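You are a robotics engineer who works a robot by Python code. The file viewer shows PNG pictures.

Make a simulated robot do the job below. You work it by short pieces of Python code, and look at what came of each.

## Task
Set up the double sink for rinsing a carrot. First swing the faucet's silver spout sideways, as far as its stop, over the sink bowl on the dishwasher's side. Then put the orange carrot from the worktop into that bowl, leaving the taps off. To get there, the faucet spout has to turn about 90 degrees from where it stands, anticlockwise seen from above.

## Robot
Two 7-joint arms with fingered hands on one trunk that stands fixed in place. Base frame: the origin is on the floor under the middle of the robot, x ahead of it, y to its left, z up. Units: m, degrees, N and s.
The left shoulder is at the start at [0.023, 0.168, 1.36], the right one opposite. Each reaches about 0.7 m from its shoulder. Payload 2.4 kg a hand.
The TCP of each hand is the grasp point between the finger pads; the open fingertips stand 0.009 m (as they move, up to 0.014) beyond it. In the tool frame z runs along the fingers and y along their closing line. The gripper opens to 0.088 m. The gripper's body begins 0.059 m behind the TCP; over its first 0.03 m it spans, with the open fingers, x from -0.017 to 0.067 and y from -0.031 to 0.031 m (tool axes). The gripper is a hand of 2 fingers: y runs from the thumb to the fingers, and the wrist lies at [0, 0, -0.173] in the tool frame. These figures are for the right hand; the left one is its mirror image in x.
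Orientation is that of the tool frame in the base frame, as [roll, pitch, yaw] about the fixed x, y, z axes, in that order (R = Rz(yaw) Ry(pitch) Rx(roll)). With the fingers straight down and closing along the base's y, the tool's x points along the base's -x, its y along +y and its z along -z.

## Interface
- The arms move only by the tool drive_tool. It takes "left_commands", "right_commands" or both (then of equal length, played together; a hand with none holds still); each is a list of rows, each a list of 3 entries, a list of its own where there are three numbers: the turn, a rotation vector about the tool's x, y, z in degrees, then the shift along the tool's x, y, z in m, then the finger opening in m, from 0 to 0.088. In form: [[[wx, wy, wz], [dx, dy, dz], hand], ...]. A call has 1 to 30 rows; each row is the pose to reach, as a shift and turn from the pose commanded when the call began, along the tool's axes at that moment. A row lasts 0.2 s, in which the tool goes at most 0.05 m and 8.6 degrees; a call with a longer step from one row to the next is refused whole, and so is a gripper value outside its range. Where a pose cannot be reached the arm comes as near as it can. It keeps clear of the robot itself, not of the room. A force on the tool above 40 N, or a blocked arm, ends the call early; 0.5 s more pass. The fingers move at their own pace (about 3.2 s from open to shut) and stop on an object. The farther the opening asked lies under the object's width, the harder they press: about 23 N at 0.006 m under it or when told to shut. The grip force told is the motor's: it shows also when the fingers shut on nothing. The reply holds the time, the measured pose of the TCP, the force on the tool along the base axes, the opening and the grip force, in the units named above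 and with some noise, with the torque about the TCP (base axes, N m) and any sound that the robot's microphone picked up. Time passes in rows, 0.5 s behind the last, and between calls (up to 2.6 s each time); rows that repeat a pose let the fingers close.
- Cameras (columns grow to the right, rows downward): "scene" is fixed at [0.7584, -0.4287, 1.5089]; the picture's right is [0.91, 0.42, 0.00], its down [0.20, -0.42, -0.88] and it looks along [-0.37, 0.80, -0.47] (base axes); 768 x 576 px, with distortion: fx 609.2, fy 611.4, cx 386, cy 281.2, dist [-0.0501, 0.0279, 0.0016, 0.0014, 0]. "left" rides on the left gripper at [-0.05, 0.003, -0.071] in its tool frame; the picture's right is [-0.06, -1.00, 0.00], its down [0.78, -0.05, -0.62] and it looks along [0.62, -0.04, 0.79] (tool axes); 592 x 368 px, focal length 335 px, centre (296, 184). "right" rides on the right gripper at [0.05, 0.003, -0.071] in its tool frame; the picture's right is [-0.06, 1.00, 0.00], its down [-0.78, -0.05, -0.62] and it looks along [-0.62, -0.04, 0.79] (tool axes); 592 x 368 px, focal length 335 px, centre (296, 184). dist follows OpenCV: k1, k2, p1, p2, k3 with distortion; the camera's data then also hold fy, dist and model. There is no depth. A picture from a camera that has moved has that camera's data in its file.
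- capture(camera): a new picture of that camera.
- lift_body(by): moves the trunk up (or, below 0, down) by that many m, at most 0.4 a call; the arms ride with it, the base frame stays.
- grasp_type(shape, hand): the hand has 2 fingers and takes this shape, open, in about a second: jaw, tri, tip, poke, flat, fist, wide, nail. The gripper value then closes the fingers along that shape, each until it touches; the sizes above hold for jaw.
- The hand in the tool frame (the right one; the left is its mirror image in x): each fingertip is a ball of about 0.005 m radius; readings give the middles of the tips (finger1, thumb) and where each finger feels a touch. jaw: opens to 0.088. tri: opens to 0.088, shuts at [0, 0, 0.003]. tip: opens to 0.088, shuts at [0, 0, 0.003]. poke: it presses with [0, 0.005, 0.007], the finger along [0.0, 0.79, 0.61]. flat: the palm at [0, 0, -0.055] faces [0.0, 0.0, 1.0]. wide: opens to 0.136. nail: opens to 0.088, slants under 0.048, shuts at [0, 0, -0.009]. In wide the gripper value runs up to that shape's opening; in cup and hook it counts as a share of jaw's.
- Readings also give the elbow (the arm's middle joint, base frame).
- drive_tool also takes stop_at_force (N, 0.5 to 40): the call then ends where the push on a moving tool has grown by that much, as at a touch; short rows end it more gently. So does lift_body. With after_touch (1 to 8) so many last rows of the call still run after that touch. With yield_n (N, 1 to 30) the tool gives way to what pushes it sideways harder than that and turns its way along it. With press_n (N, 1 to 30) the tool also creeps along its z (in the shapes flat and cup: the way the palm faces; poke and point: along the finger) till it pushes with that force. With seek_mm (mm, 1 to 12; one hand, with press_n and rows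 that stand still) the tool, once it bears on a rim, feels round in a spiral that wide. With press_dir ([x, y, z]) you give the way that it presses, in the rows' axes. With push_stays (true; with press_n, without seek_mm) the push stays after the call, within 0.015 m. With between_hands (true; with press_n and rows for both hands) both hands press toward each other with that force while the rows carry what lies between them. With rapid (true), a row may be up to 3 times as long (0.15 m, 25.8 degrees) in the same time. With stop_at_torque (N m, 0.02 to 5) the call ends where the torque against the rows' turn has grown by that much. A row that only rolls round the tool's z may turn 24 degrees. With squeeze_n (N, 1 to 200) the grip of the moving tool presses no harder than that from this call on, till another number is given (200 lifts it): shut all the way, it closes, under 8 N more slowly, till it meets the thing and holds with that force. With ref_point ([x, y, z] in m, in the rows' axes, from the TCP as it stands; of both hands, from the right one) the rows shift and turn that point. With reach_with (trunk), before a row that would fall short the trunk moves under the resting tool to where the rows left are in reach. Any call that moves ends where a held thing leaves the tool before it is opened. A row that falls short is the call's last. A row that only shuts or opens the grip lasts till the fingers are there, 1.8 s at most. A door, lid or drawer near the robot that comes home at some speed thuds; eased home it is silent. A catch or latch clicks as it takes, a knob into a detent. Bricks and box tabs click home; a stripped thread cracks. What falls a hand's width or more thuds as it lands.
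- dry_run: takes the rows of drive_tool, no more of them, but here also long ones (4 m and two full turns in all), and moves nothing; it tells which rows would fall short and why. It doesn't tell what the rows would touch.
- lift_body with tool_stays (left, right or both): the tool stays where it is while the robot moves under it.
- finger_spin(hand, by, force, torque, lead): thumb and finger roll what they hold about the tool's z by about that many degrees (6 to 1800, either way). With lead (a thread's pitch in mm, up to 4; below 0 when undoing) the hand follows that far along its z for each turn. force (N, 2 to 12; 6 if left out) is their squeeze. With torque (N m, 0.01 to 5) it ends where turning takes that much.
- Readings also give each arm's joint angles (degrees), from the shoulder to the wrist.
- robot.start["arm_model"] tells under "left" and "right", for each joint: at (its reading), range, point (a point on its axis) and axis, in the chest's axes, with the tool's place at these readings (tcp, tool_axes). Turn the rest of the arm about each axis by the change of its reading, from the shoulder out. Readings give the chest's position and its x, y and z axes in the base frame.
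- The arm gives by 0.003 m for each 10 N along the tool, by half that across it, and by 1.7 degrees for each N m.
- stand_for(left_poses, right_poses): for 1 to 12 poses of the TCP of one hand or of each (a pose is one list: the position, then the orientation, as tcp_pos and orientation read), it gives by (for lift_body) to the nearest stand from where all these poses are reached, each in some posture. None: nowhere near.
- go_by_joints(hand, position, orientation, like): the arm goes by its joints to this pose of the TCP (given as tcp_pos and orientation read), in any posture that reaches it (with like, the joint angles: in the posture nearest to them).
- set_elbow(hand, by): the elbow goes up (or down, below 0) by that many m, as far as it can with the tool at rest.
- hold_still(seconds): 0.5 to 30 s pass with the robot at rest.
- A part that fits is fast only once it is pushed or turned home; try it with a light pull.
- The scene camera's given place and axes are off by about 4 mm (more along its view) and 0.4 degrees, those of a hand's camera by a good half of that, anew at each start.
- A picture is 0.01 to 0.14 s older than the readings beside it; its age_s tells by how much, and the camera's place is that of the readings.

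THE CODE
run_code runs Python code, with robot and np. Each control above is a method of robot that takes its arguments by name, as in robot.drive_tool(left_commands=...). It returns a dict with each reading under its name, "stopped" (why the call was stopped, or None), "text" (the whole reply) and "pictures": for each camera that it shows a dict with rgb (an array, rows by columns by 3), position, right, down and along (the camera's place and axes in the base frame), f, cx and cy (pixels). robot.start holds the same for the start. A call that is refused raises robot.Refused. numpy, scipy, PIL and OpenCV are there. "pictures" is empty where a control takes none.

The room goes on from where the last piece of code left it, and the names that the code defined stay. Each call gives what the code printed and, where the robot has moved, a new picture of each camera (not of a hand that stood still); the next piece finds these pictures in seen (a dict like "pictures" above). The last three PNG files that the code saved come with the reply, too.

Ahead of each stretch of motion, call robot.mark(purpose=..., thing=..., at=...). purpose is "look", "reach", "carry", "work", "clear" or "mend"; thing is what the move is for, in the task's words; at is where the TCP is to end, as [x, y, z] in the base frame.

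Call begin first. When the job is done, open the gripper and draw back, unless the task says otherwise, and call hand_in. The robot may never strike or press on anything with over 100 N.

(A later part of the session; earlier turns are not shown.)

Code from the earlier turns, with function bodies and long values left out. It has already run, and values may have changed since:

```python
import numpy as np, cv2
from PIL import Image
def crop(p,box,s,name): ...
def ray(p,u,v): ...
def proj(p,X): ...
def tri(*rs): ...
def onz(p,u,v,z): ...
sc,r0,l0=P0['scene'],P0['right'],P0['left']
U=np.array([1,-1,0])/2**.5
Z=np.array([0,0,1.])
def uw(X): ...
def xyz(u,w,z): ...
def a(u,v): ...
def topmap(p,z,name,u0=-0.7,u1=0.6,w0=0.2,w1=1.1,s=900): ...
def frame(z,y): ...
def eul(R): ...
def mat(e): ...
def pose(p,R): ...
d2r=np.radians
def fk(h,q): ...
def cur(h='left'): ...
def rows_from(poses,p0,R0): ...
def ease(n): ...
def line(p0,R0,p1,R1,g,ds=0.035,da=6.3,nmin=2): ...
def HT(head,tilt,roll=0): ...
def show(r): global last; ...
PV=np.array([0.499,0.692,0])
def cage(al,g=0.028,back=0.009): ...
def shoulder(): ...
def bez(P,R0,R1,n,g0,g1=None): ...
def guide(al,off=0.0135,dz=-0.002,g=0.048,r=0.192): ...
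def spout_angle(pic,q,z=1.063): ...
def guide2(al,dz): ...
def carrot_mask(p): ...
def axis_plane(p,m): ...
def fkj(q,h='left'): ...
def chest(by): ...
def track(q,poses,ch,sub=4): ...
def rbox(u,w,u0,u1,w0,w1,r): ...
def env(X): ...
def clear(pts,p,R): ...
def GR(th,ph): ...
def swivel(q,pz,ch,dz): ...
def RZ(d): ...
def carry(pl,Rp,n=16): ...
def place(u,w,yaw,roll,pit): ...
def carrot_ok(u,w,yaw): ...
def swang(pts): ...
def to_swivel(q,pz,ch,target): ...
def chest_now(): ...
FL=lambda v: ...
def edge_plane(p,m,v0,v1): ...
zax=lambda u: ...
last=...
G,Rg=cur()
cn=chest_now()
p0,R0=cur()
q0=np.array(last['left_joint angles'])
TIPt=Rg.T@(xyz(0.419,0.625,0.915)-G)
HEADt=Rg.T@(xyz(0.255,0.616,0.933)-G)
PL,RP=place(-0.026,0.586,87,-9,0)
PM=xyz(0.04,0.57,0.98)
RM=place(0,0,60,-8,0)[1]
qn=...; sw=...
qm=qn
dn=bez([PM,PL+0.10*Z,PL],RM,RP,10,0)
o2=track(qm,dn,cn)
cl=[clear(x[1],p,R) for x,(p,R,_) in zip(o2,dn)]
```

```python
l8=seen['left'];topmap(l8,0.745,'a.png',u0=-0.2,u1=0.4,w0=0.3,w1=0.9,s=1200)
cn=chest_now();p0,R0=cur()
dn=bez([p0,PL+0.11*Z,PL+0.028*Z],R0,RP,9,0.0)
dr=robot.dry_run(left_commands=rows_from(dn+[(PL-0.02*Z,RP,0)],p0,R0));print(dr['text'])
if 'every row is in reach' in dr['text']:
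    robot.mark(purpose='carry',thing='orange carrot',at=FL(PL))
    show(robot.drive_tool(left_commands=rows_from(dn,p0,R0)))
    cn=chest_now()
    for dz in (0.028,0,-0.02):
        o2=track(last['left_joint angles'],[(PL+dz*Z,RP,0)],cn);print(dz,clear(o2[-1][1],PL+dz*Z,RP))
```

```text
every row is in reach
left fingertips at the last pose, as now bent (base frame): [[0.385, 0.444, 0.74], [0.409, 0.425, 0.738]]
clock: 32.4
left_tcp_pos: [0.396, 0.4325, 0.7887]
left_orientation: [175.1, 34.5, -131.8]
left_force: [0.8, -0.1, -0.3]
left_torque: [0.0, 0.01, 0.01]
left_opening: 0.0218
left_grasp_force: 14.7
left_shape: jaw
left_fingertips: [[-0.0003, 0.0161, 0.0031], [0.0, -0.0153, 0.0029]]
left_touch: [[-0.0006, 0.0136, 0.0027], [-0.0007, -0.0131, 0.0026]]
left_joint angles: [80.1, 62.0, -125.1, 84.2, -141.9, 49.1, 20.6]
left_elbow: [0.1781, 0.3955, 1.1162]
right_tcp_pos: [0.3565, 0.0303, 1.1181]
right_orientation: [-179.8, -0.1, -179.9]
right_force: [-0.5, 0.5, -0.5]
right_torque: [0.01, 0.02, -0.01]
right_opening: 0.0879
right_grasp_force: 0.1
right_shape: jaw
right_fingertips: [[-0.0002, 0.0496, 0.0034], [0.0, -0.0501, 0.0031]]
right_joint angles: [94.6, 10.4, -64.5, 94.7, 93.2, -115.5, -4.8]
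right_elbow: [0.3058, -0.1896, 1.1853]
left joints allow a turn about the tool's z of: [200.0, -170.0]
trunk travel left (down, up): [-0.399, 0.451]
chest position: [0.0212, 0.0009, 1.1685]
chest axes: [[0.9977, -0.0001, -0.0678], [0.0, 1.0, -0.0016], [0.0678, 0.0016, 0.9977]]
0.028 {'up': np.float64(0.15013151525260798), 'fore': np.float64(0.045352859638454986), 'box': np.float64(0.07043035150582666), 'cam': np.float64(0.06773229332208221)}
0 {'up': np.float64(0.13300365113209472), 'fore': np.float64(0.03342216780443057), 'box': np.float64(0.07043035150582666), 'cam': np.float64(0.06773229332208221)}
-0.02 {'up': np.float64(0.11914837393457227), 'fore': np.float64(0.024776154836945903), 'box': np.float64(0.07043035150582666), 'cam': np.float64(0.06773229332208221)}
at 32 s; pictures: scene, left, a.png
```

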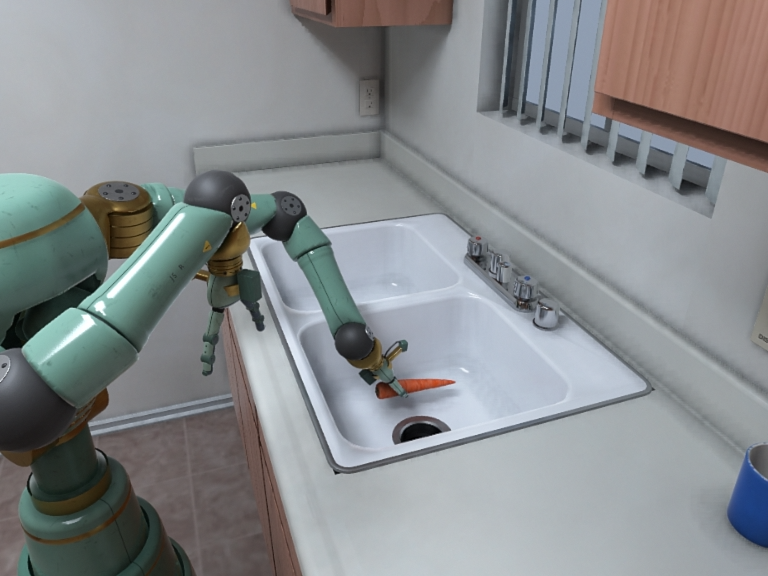

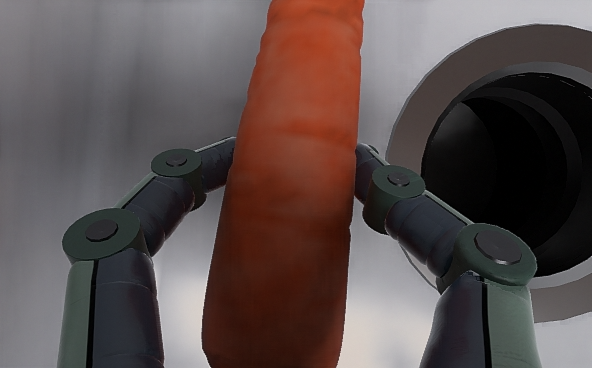

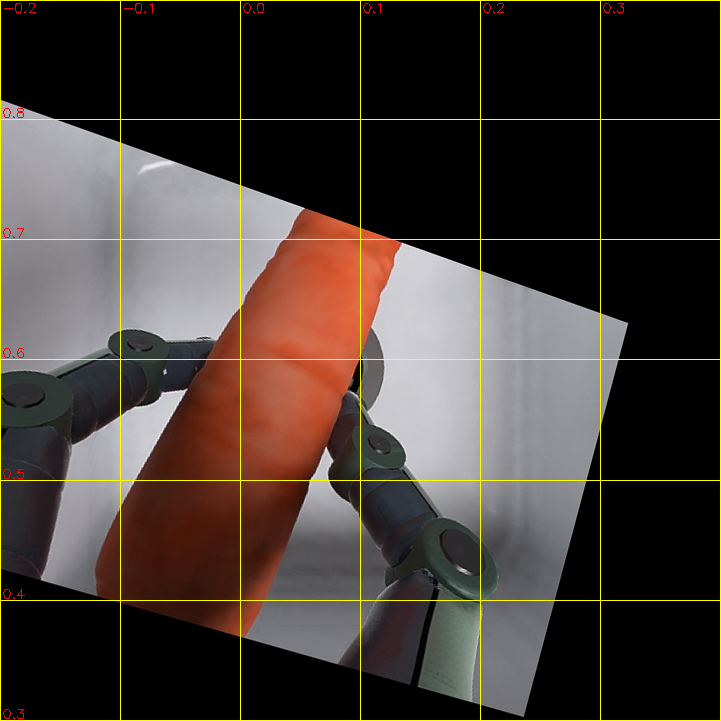

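```python
p0,R0=cur()
zs=list(np.arange(0.005,0.021,0.005))+list(np.arange(0.0225,0.048,0.0025))
dn=[(p0-dz*Z-U*0.004*min(1,dz/0.015),R0,0.0) for dz in zs]
show(robot.drive_tool(left_commands=rows_from(dn,p0,R0),stop_at_force=2.5))
s_=robot.capture(camera='scene')['pictures']['scene'];crop(s_,(330,330,490,450),6,'a.png')
```

```text
clock: 35.4
left_tcp_pos: [0.3936, 0.435, 0.7518]
left_orientation: [175.1, 34.5, -131.8]
left_force: [-0.6, -1.1, -0.3]
left_torque: [-0.01, 0.01, 0.0]
left_opening: 0.0219
left_grasp_force: 15.0
left_shape: jaw
left_fingertips: [[-0.0003, 0.0161, 0.0031], [-0.0004, -0.0157, 0.0028]]
left_touch: [[-0.0002, 0.0134, 0.0022], [-0.0002, -0.0121, 0.0026]]
left_joint angles: [73.1, 57.2, -124.3, 75.8, -143.6, 44.0, 24.1]
left_elbow: [0.183, 0.3839, 1.0943]
right_tcp_pos: [0.3566, 0.0305, 1.1183]
right_orientation: [-179.8, -0.1, -179.9]
right_force: [0.4, -0.3, 0.5]
right_torque: [0.02, -0.02, -0.01]
right_opening: 0.0879
right_grasp_force: 0.0
right_shape: jaw
right_fingertips: [[-0.0002, 0.0496, 0.0034], [0.0, -0.0501, 0.0031]]
right_joint angles: [94.7, 10.4, -64.5, 94.7, 93.2, -115.5, -4.8]
right_elbow: [0.3038, -0.1928, 1.1841]
left joints allow a turn about the tool's z of: [200.0, -170.0]
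trunk travel left (down, up): [-0.398, 0.452]
chest position: [0.0213, 0.0009, 1.1685]
chest axes: [[0.9977, -0.0001, -0.0679], [0.0, 1.0, -0.0016], [0.0679, 0.0016, 0.9977]]
stopped in row 13 (left hand): the force on the tool changed by as much as was asked; the commanded pose now lies on the row's line, as far along as the tool got
at 35 s; pictures: scene, left, a.png
```

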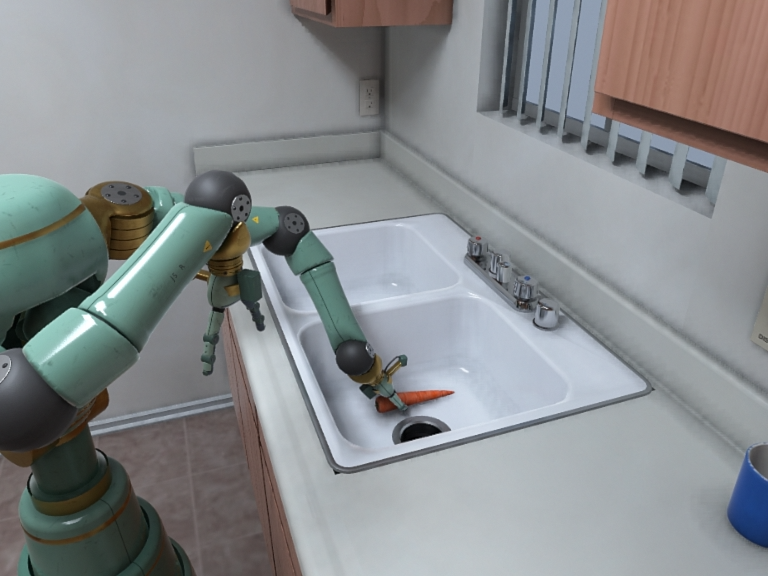

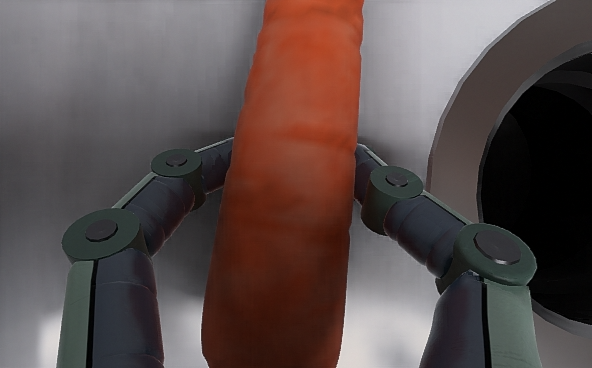

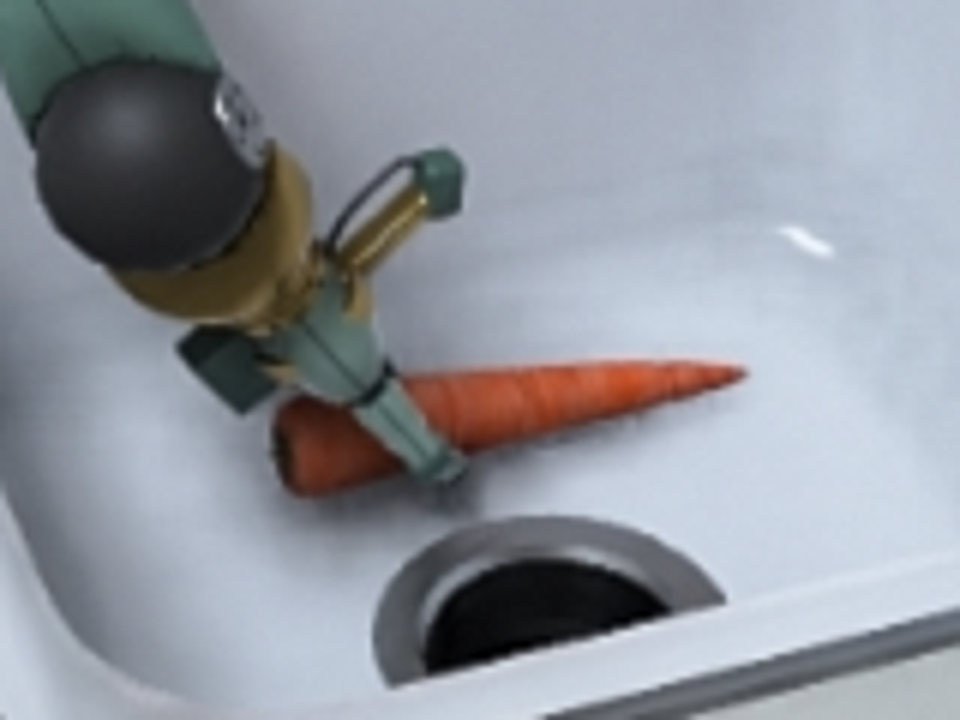

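```python
OUT=xyz(0.0,0.52,1.04)
robot.mark(purpose='clear',thing='orange carrot',at=FL(OUT))
show(robot.drive_tool(left_commands=[[[0,0,0],[0,0,0],0.048]]))
```

```text
clock: 36.9
left_tcp_pos: [0.3935, 0.4346, 0.7522]
left_orientation: [175.2, 34.5, -131.8]
left_force: [0.1, 0.0, 1.4]
left_mean force: [-0.22, 0.01, 0.89]
left_torque: [-0.05, -0.04, 0.04]
left_opening: 0.0499
left_grasp_force: 0.1
left_shape: jaw
left_fingertips: [[-0.0002, 0.0286, 0.0028], [0.0005, -0.033, 0.003]]
left_touch: [-, [0.0033, -0.0353, 0.0079]]
left_joint angles: [73.1, 57.3, -124.2, 75.9, -143.6, 44.0, 24.2]
left_elbow: [0.1855, 0.3836, 1.0993]
right_tcp_pos: [0.3566, 0.0303, 1.1183]
right_orientation: [-179.9, -0.1, -179.9]
right_force: [0.0, -0.7, 0.2]
right_mean force: [0.12, -0.1, -0.02]
right_torque: [0.02, -0.02, 0.01]
right_opening: 0.0879
right_grasp_force: 0.1
right_shape: jaw
right_fingertips: [[-0.0002, 0.0496, 0.0034], [0.0, -0.0501, 0.0031]]
right_joint angles: [94.7, 10.4, -64.5, 94.6, 93.2, -115.5, -4.9]
right_elbow: [0.3038, -0.1928, 1.1841]
left joints allow a turn about the tool's z of: [200.0, -170.0]
trunk travel left (down, up): [-0.398, 0.452]
chest position: [0.021, 0.0006, 1.1685]
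chest axes: [[0.9977, -0.0001, -0.0676], [0.0, 1.0, -0.0014], [0.0676, 0.0014, 0.9977]]
at 37 s; pictures: scene, left
```

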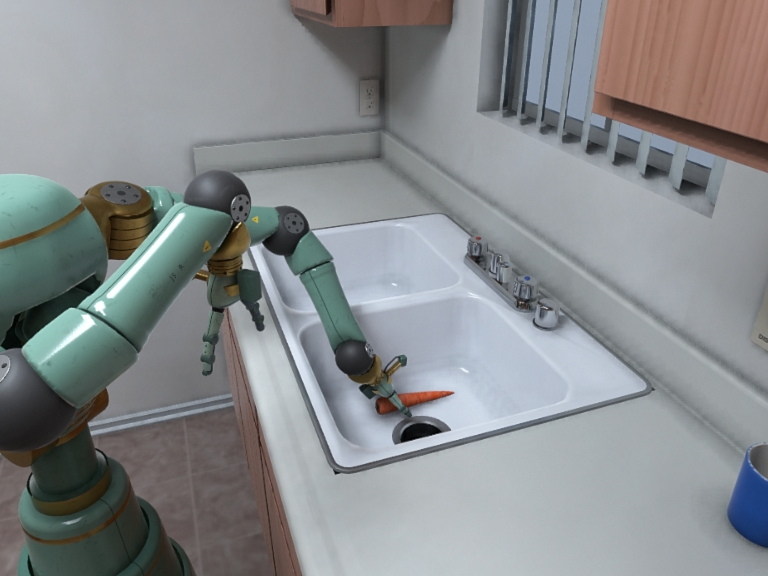

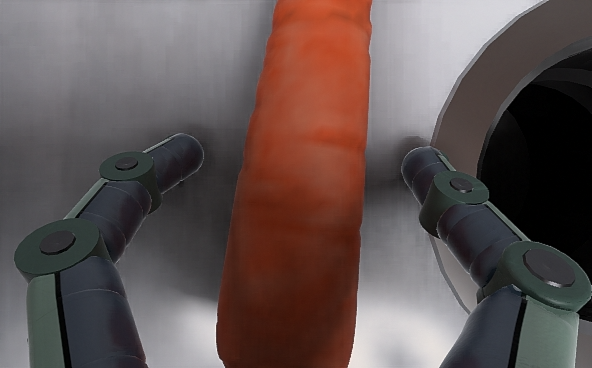

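```python
la=seen['left'];lb=robot.capture(camera='left')['pictures']['left']
print(np.nonzero(carrot_mask(la)[150])[0][[0,-1]],np.nonzero(carrot_mask(lb)[150])[0][[0,-1]])
p0,R0=cur();cn=chest_now()
OUT=xyz(0.02,0.55,1.04);RO=RZ(-15)@R0
up=bez([p0,p0+0.12*Z,OUT],R0,RO,10,0.048)
up=[(p,R,0.048 if i<3 else 0.088) for i,(p,R,_) in enumerate(up)]
o2=track(last['left_joint angles'],up,cn);cl=[clear(x[1],p,R) for x,(p,R,_) in zip(o2,up)]
mc={k:round(float(min(c_[k] for c_ in cl)),3) for k in cl[0]};print(mc)
dr=robot.dry_run(left_commands=rows_from(up,p0,R0));print(dr['text'])
if 'every row is in reach' in dr['text'] and min(mc.values())>0.02:
    robot.mark(purpose='clear',thing='orange carrot',at=FL(OUT))
    show(robot.drive_tool(left_commands=rows_from(up,p0,R0)))
    s_=robot.capture(camera='scene')['pictures']['scene']
    box=(450,220,580,340)
    A_=[Image.fromarray(np.array(x['rgb'],np.uint8)).crop(box).resize((780,720),Image.BICUBIC) for x in (sc,s_)]
    im=Image.new('RGB',(1560,720));im.paste(A_[0],(0,0));im.paste(A_[1],(780,0));im.save('a.png')
    for al in (100,105.5):
        print(al,(proj(s_,PV-0.215*np.array([np.cos(d2r(al)),np.sin(d2r(al)),0])+1.031*Z)[0]+[-2.6,1]-box[:2])*6+[780,0])
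```

```text
[253 363] [253 363]
{'up': 0.136, 'fore': 0.034, 'box': 0.065, 'cam': 0.064}
every row is in reach
left fingertips at the last pose, as now bent (base frame): [[0.387, 0.4, 1.04], [0.423, 0.35, 1.036]]
clock: 39.4
left_tcp_pos: [0.4018, 0.3763, 1.0418]
left_orientation: [175.2, 34.3, -146.9]
left_force: [0.2, 1.1, 0.5]
left_torque: [-0.01, 0.01, 0.0]
left_opening: 0.0876
left_grasp_force: 0.1
left_shape: jaw
left_fingertips: [[0.0002, 0.0497, 0.004], [-0.0001, -0.0499, 0.0033]]
left_joint angles: [114.1, 80.5, -108.9, 116.2, -120.6, 82.2, -17.8]
left_elbow: [0.1043, 0.4305, 1.1862]
right_tcp_pos: [0.3565, 0.0303, 1.1184]
right_orientation: [-179.9, -0.1, -179.9]
right_force: [0.0, 0.6, 0.5]
right_torque: [-0.02, 0.0, 0.01]
right_opening: 0.0879
right_grasp_force: 0.1
right_shape: jaw
right_fingertips: [[-0.0002, 0.0496, 0.0034], [0.0, -0.0501, 0.0031]]
right_joint angles: [94.7, 10.5, -64.8, 94.6, 93.2, -115.2, -4.9]
right_elbow: [0.3081, -0.1936, 1.1858]
left joints allow a turn about the tool's z of: [150.0, -190.0]
trunk travel left (down, up): [-0.398, 0.452]
chest position: [0.0201, 0.0023, 1.1699]
chest axes: [[0.9977, -0.0001, -0.067], [0.0, 1.0, -0.0016], [0.067, 0.0016, 0.9977]]
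100 [1023.6867  352.0684]
105.5 [1097.3359  359.2821]
at 39 s; pictures: scene, left, a.png
```

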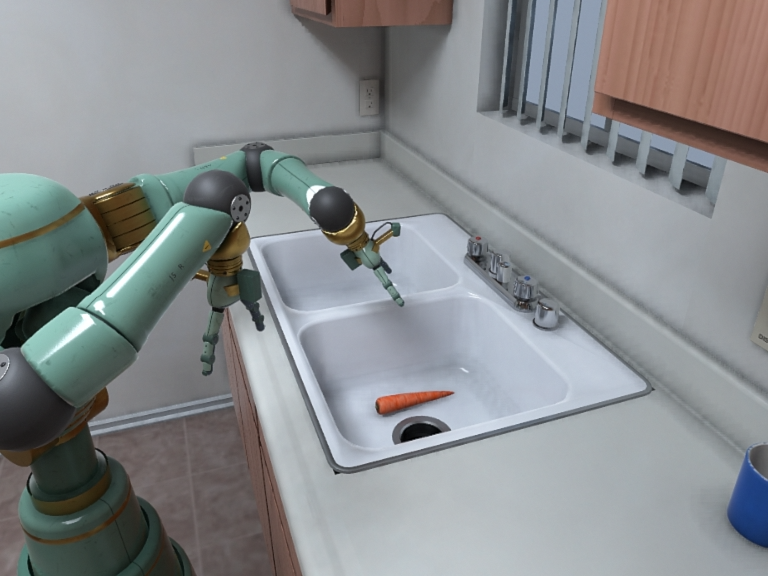

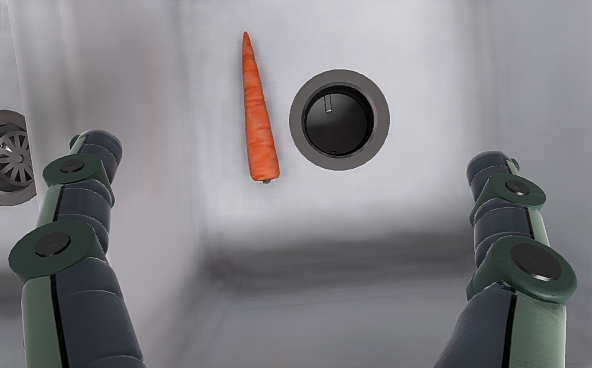

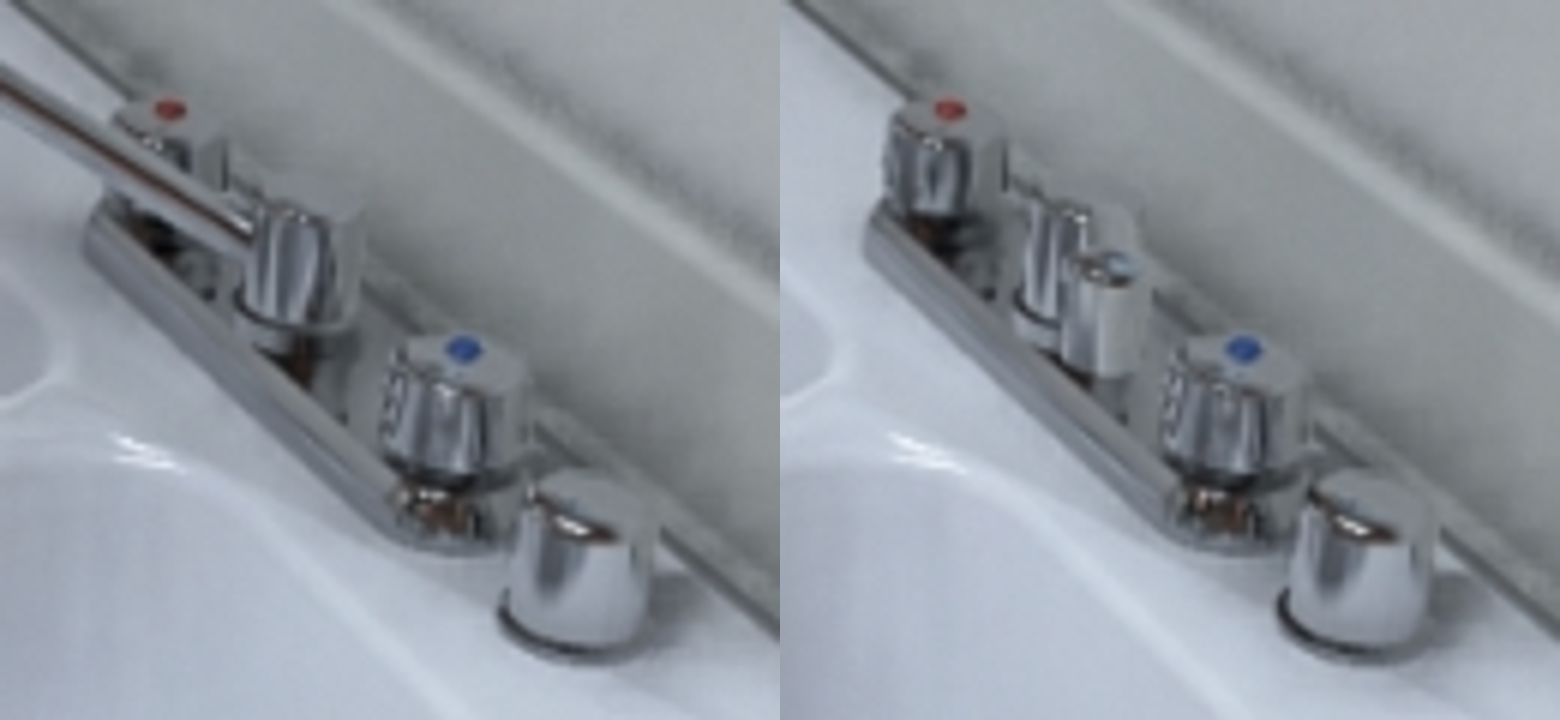

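Request:
hand_in()

```text
Handed in.
```

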